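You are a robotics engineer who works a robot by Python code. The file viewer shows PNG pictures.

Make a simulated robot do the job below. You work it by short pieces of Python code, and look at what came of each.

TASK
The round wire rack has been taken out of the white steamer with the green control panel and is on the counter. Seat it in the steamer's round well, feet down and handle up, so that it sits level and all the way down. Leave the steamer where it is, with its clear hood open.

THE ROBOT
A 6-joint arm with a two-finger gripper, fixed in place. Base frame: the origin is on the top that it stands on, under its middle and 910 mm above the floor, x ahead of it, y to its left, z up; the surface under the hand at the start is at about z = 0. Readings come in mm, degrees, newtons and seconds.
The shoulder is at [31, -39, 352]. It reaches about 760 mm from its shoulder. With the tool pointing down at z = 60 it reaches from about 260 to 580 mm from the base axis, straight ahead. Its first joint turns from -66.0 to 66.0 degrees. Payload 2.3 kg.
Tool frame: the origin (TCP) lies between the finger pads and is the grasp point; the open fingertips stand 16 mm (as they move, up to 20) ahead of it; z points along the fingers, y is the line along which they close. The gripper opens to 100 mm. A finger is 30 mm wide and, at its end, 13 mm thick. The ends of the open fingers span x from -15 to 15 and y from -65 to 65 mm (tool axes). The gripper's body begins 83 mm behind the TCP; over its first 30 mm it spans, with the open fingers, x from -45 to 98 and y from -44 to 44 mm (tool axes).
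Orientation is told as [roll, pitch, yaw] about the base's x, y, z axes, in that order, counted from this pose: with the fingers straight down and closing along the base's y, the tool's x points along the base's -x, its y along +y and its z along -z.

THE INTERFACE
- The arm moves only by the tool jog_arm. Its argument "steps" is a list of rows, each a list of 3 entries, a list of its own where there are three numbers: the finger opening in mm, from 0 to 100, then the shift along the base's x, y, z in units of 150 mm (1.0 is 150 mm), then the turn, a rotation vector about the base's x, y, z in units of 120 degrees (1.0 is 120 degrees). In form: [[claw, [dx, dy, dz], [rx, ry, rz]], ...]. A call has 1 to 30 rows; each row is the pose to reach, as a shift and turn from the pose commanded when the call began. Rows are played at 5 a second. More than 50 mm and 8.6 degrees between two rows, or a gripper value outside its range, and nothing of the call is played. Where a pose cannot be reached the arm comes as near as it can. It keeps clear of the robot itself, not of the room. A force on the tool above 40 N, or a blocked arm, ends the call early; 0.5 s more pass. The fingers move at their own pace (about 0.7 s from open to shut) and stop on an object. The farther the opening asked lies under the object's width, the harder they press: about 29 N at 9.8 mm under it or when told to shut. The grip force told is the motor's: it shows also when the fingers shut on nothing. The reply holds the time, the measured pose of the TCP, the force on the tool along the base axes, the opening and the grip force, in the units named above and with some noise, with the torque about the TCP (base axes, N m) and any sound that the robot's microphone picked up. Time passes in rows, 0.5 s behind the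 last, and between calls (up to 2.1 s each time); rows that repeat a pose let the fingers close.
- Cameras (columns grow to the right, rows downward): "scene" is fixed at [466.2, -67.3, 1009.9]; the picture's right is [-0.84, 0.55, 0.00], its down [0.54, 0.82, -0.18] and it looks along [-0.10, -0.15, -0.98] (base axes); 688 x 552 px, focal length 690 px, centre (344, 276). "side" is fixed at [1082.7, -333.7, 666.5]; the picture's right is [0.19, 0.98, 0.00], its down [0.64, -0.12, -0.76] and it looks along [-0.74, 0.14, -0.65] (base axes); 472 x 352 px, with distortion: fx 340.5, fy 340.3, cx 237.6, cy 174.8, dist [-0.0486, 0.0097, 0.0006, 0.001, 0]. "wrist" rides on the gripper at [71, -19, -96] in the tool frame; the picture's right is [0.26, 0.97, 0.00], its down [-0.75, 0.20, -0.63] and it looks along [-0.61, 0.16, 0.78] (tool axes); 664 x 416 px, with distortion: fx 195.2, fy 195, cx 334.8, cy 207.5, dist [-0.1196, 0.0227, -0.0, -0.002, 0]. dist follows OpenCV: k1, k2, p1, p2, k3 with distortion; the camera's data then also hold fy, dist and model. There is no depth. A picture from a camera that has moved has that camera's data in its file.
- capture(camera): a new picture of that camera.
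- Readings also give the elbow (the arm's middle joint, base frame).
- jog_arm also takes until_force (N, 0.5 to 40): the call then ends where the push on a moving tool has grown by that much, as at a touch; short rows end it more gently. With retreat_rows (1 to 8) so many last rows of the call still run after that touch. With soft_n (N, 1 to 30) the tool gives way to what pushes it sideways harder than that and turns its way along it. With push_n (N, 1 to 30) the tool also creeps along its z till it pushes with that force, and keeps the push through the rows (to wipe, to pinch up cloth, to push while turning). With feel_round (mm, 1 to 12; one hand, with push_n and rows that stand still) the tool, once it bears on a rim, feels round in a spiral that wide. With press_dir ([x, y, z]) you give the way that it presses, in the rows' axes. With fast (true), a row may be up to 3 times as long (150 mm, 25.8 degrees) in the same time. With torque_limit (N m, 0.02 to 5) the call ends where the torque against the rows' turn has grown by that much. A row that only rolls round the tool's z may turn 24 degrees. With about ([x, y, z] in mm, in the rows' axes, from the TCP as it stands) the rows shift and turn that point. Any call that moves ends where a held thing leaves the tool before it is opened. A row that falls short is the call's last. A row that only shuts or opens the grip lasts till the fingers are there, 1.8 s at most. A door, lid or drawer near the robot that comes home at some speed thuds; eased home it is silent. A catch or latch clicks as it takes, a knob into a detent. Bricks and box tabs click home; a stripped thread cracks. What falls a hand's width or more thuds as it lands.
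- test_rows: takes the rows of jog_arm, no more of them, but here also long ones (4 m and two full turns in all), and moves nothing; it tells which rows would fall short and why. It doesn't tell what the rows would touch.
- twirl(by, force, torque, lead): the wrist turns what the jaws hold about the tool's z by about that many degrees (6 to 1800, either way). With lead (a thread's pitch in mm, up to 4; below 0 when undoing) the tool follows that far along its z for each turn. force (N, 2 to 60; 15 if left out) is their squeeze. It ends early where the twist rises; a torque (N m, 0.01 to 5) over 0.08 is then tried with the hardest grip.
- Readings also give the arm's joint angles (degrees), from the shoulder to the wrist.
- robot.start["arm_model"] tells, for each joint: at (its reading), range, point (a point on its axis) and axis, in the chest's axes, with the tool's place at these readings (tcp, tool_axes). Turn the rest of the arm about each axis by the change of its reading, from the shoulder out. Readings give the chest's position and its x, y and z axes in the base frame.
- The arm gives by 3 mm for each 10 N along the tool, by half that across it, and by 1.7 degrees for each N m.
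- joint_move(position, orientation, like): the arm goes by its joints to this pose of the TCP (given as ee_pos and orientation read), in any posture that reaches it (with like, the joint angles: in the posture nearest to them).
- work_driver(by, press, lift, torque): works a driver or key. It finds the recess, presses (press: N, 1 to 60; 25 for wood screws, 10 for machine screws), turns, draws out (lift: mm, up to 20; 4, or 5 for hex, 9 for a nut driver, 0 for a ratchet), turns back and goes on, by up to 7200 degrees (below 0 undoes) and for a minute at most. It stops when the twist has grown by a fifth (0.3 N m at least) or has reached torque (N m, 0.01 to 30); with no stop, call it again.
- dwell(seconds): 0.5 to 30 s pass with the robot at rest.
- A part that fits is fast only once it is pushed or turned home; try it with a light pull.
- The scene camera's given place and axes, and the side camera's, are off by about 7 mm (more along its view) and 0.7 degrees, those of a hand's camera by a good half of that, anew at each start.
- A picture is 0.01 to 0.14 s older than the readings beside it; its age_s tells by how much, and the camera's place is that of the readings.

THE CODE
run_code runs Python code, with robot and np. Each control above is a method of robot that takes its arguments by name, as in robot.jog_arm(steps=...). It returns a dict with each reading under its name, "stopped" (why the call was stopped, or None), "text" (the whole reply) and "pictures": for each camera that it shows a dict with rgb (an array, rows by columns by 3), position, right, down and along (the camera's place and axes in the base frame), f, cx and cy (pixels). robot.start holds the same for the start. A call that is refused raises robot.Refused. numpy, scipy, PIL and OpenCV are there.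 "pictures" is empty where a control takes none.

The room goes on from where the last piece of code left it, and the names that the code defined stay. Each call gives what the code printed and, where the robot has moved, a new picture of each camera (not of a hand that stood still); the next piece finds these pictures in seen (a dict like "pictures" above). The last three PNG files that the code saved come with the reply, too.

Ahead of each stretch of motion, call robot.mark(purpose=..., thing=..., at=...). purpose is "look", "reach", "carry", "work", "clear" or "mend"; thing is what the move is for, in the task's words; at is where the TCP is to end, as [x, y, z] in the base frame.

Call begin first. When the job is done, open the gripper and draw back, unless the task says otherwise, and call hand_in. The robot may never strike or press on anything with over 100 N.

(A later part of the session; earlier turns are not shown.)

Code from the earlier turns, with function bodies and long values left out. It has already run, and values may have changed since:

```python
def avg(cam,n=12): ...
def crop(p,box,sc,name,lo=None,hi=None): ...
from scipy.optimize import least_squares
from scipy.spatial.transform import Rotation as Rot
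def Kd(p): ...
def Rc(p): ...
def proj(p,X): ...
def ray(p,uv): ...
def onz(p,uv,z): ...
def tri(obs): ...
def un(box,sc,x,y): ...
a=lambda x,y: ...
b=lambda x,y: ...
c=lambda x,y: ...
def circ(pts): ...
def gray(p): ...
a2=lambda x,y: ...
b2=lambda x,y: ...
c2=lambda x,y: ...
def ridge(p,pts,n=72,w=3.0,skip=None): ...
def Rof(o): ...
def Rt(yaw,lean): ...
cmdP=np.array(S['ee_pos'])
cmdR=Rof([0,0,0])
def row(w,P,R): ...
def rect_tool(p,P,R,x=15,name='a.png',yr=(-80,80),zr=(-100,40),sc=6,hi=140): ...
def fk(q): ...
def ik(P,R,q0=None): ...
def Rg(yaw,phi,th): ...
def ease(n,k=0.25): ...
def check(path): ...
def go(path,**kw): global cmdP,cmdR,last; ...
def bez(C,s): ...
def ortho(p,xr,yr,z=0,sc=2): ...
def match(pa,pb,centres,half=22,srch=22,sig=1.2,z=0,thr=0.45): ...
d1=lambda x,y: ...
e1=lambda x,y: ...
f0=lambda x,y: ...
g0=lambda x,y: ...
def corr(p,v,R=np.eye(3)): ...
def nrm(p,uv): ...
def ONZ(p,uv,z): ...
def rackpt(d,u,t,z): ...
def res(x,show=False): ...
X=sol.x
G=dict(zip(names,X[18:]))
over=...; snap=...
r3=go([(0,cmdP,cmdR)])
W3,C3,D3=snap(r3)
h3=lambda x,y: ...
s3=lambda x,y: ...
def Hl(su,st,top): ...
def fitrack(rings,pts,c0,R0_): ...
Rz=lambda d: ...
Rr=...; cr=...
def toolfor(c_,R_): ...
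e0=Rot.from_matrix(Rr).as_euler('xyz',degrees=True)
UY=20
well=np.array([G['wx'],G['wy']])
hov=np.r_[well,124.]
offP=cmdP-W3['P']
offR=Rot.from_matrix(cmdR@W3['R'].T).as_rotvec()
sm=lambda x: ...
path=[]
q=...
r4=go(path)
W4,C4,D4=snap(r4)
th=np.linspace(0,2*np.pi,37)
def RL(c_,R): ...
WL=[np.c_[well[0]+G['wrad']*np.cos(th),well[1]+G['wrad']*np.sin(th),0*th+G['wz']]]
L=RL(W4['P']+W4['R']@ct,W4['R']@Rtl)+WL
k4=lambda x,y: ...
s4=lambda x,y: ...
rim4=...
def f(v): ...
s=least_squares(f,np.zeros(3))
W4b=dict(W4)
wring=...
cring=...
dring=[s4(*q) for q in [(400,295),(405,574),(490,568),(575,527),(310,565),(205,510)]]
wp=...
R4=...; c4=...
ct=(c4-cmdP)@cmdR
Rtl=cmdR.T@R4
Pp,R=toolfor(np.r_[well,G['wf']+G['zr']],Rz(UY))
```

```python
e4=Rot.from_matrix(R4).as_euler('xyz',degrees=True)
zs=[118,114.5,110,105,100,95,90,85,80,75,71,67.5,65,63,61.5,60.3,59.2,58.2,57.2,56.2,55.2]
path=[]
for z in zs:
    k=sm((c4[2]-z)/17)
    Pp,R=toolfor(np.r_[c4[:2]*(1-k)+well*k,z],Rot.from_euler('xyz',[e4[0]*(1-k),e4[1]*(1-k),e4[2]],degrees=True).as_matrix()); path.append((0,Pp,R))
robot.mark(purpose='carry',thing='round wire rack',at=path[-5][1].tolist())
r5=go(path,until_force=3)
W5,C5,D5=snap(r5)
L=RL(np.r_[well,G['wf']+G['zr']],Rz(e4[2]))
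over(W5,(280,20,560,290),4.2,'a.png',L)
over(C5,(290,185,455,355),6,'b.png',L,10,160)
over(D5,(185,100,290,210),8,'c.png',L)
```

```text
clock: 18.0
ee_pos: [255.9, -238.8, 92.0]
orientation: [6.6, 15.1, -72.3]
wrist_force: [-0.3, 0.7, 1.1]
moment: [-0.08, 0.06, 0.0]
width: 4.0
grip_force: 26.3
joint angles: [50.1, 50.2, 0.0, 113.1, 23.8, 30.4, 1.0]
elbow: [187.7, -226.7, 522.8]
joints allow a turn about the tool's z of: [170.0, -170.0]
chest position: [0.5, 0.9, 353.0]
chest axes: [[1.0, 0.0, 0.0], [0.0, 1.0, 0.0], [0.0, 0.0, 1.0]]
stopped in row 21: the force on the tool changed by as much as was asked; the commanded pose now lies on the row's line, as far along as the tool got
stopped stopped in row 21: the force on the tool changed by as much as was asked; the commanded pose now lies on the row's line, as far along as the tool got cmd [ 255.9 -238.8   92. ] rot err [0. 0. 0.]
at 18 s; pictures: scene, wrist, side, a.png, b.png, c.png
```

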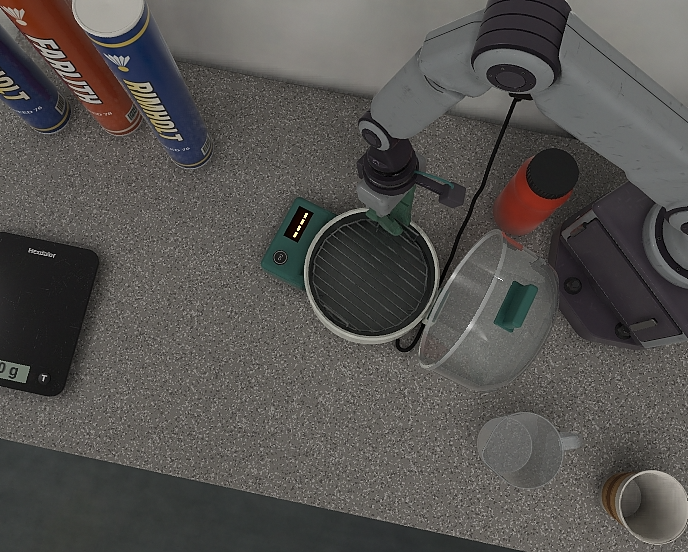

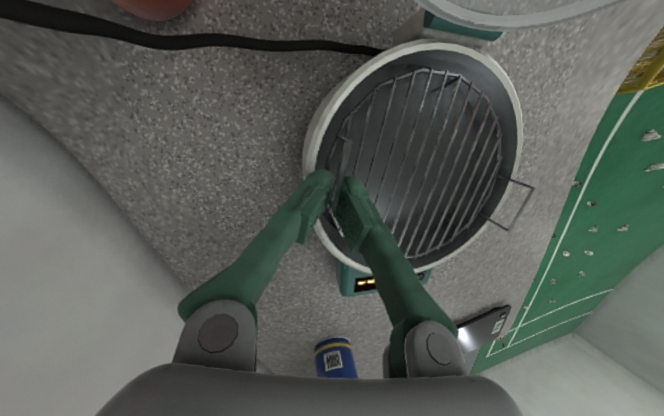

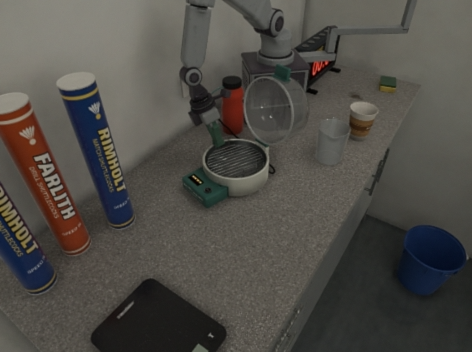

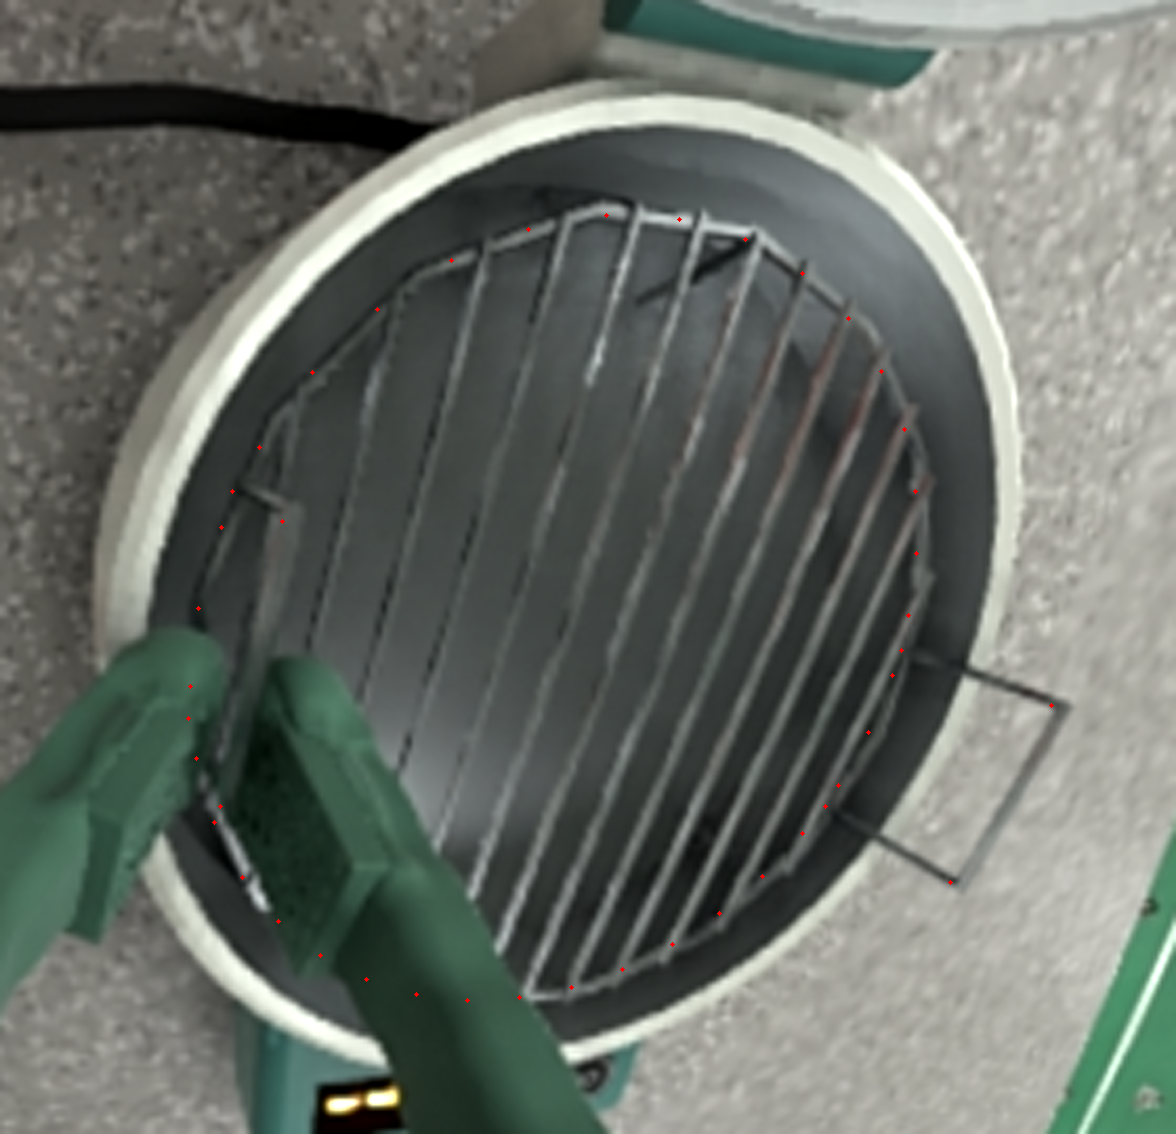

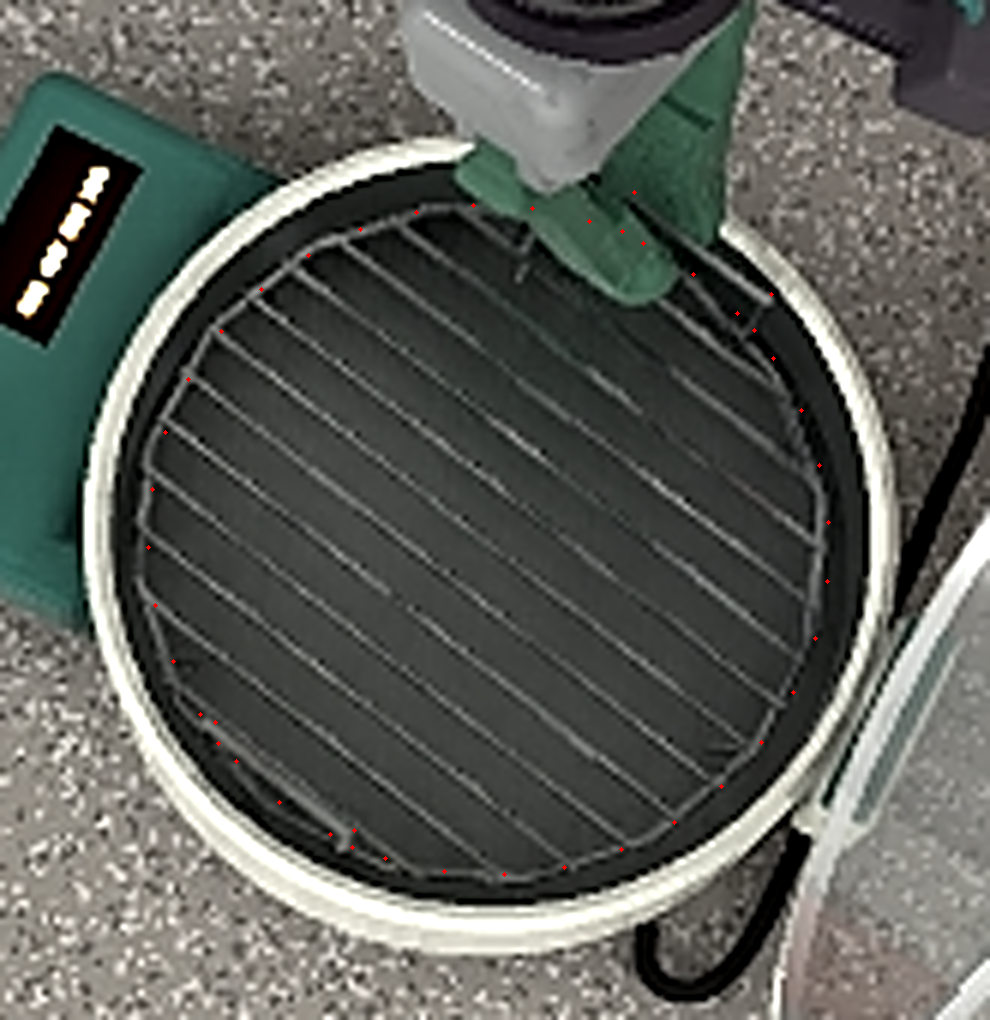

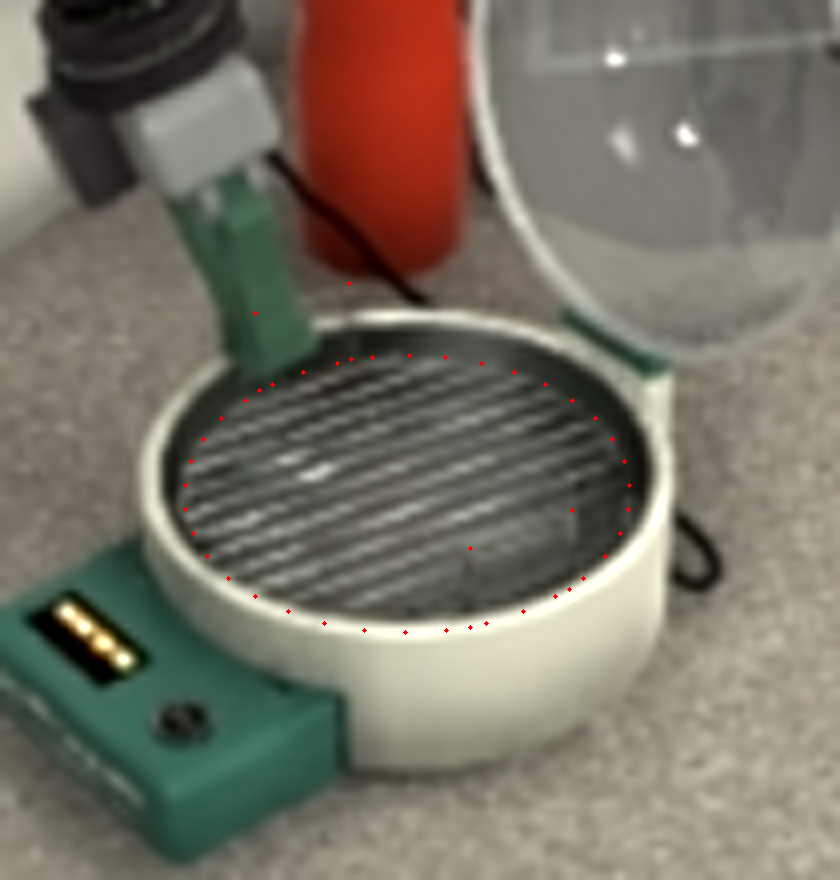

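```python
P0=cmdP.copy(); Pe=P0+[0,-35,130]
path=[(14,P0,cmdR)]+[(14+56*sm(s*1.3),bez([P0,P0+[0,-2,60],Pe],s),cmdR) for s in ease(10,0.4)]
robot.mark(purpose='clear',thing='round wire rack',at=Pe.tolist())
r6=go(path)
W6,C6,D6=snap(r6)
over(W6,(270,50,450,220),6,'a.png',L)
crop(C6,(290,185,455,355),6,'b.png',10,160)
over(D6,(185,100,290,210),8,'c.png',L)
```

```text
clock: 20.8
ee_pos: [254.3, -272.9, 222.3]
orientation: [6.7, 14.9, -72.4]
wrist_force: [0.4, 0.3, -0.2]
moment: [0.0, 0.0, 0.01]
width: 70.1
grip_force: 0.1
joint angles: [53.2, 32.4, 0.0, 105.1, 13.6, 55.2, 10.9]
elbow: [138.4, -185.9, 587.1]
joints allow a turn about the tool's z of: [160.0, -180.0]
chest position: [0.5, 0.9, 353.0]
chest axes: [[1.0, 0.0, 0.0], [0.0, 1.0, 0.0], [0.0, 0.0, 1.0]]
stopped None cmd [ 255.9 -273.8  222. ] rot err [-0.2 -0.2 -0.1]
at 21 s; pictures: scene, wrist, side, a.png, b.png, c.png
```

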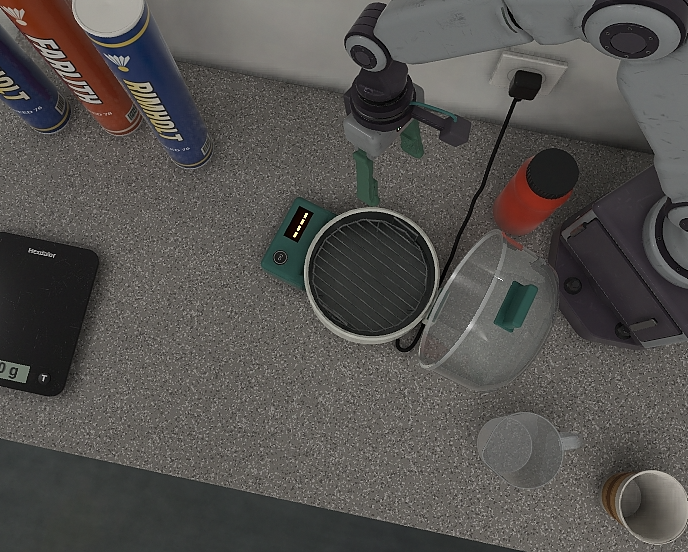

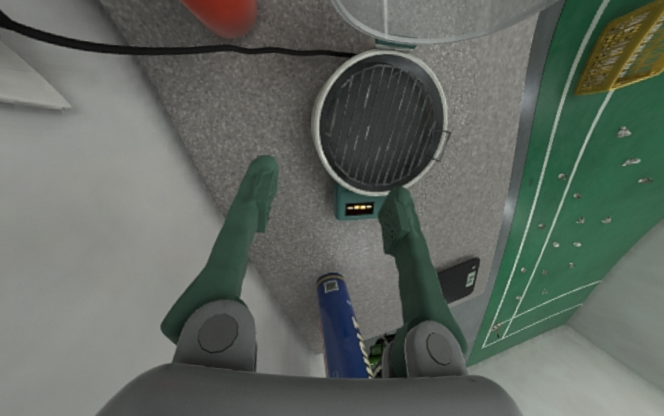

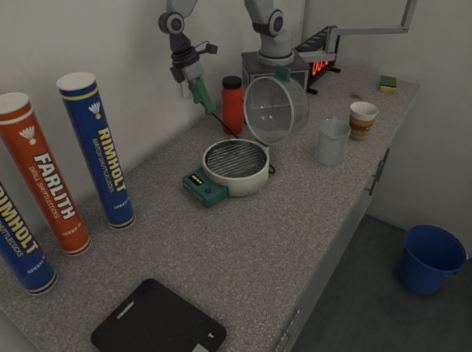

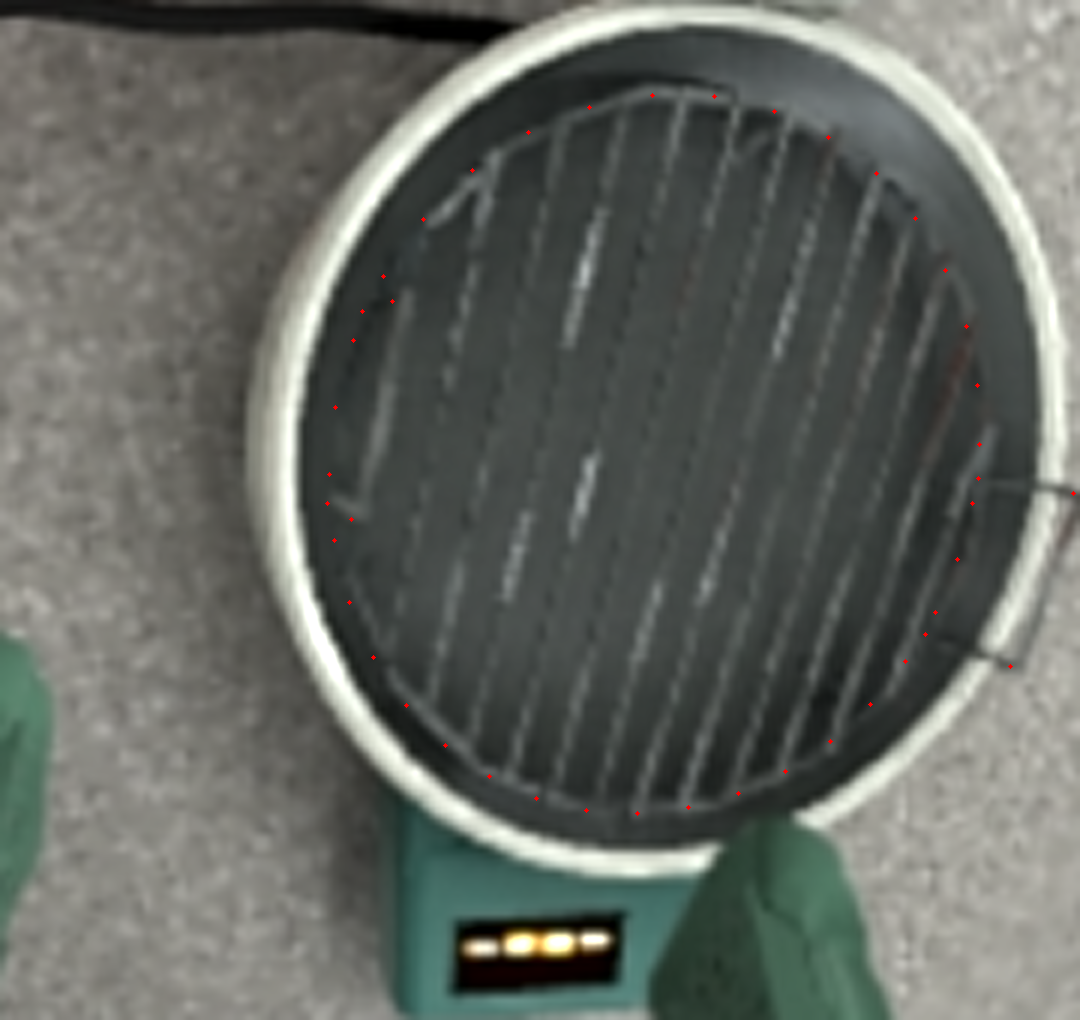

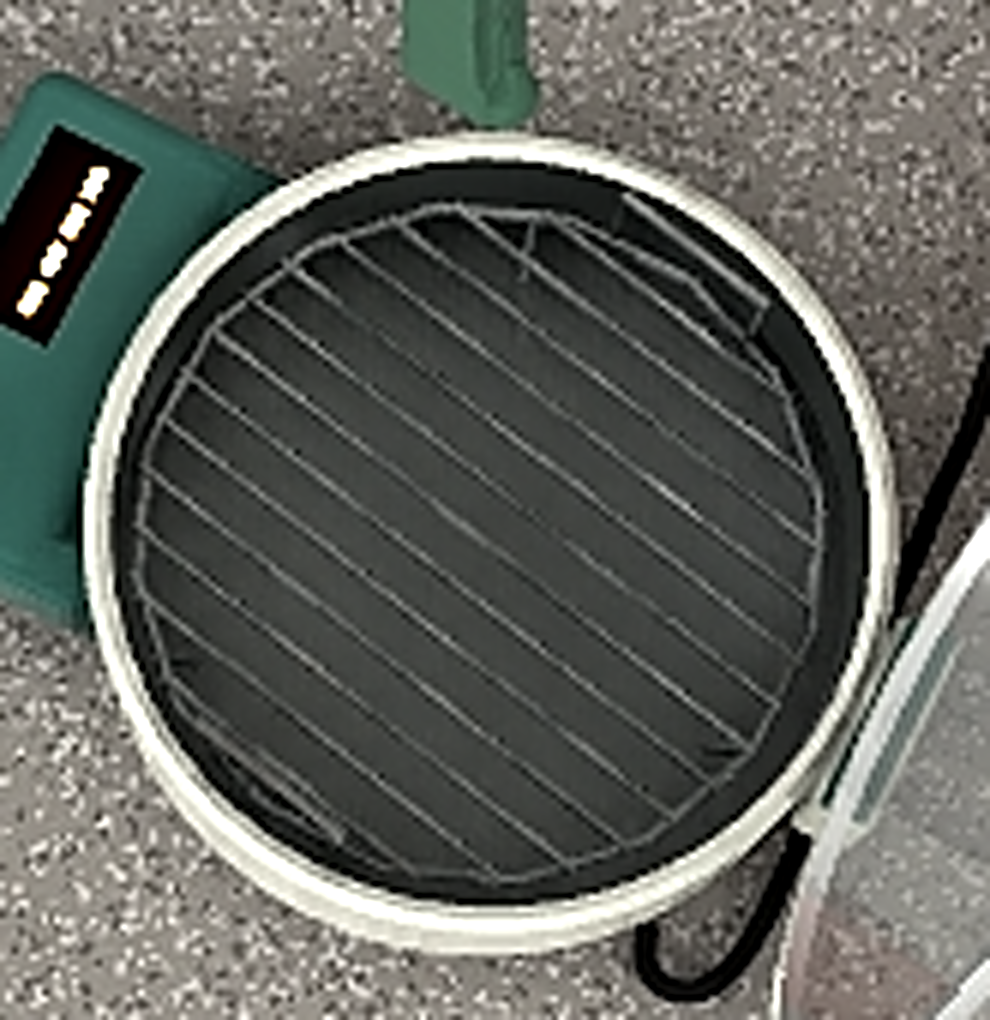

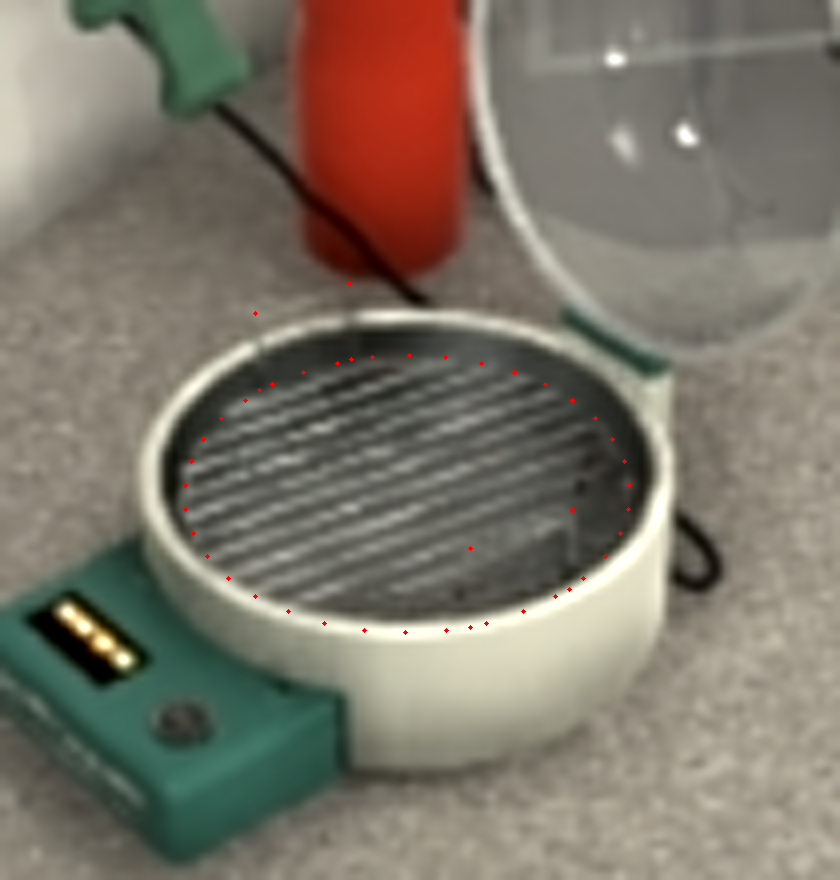

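Request:
hand_in()

```text
Handed in.
```

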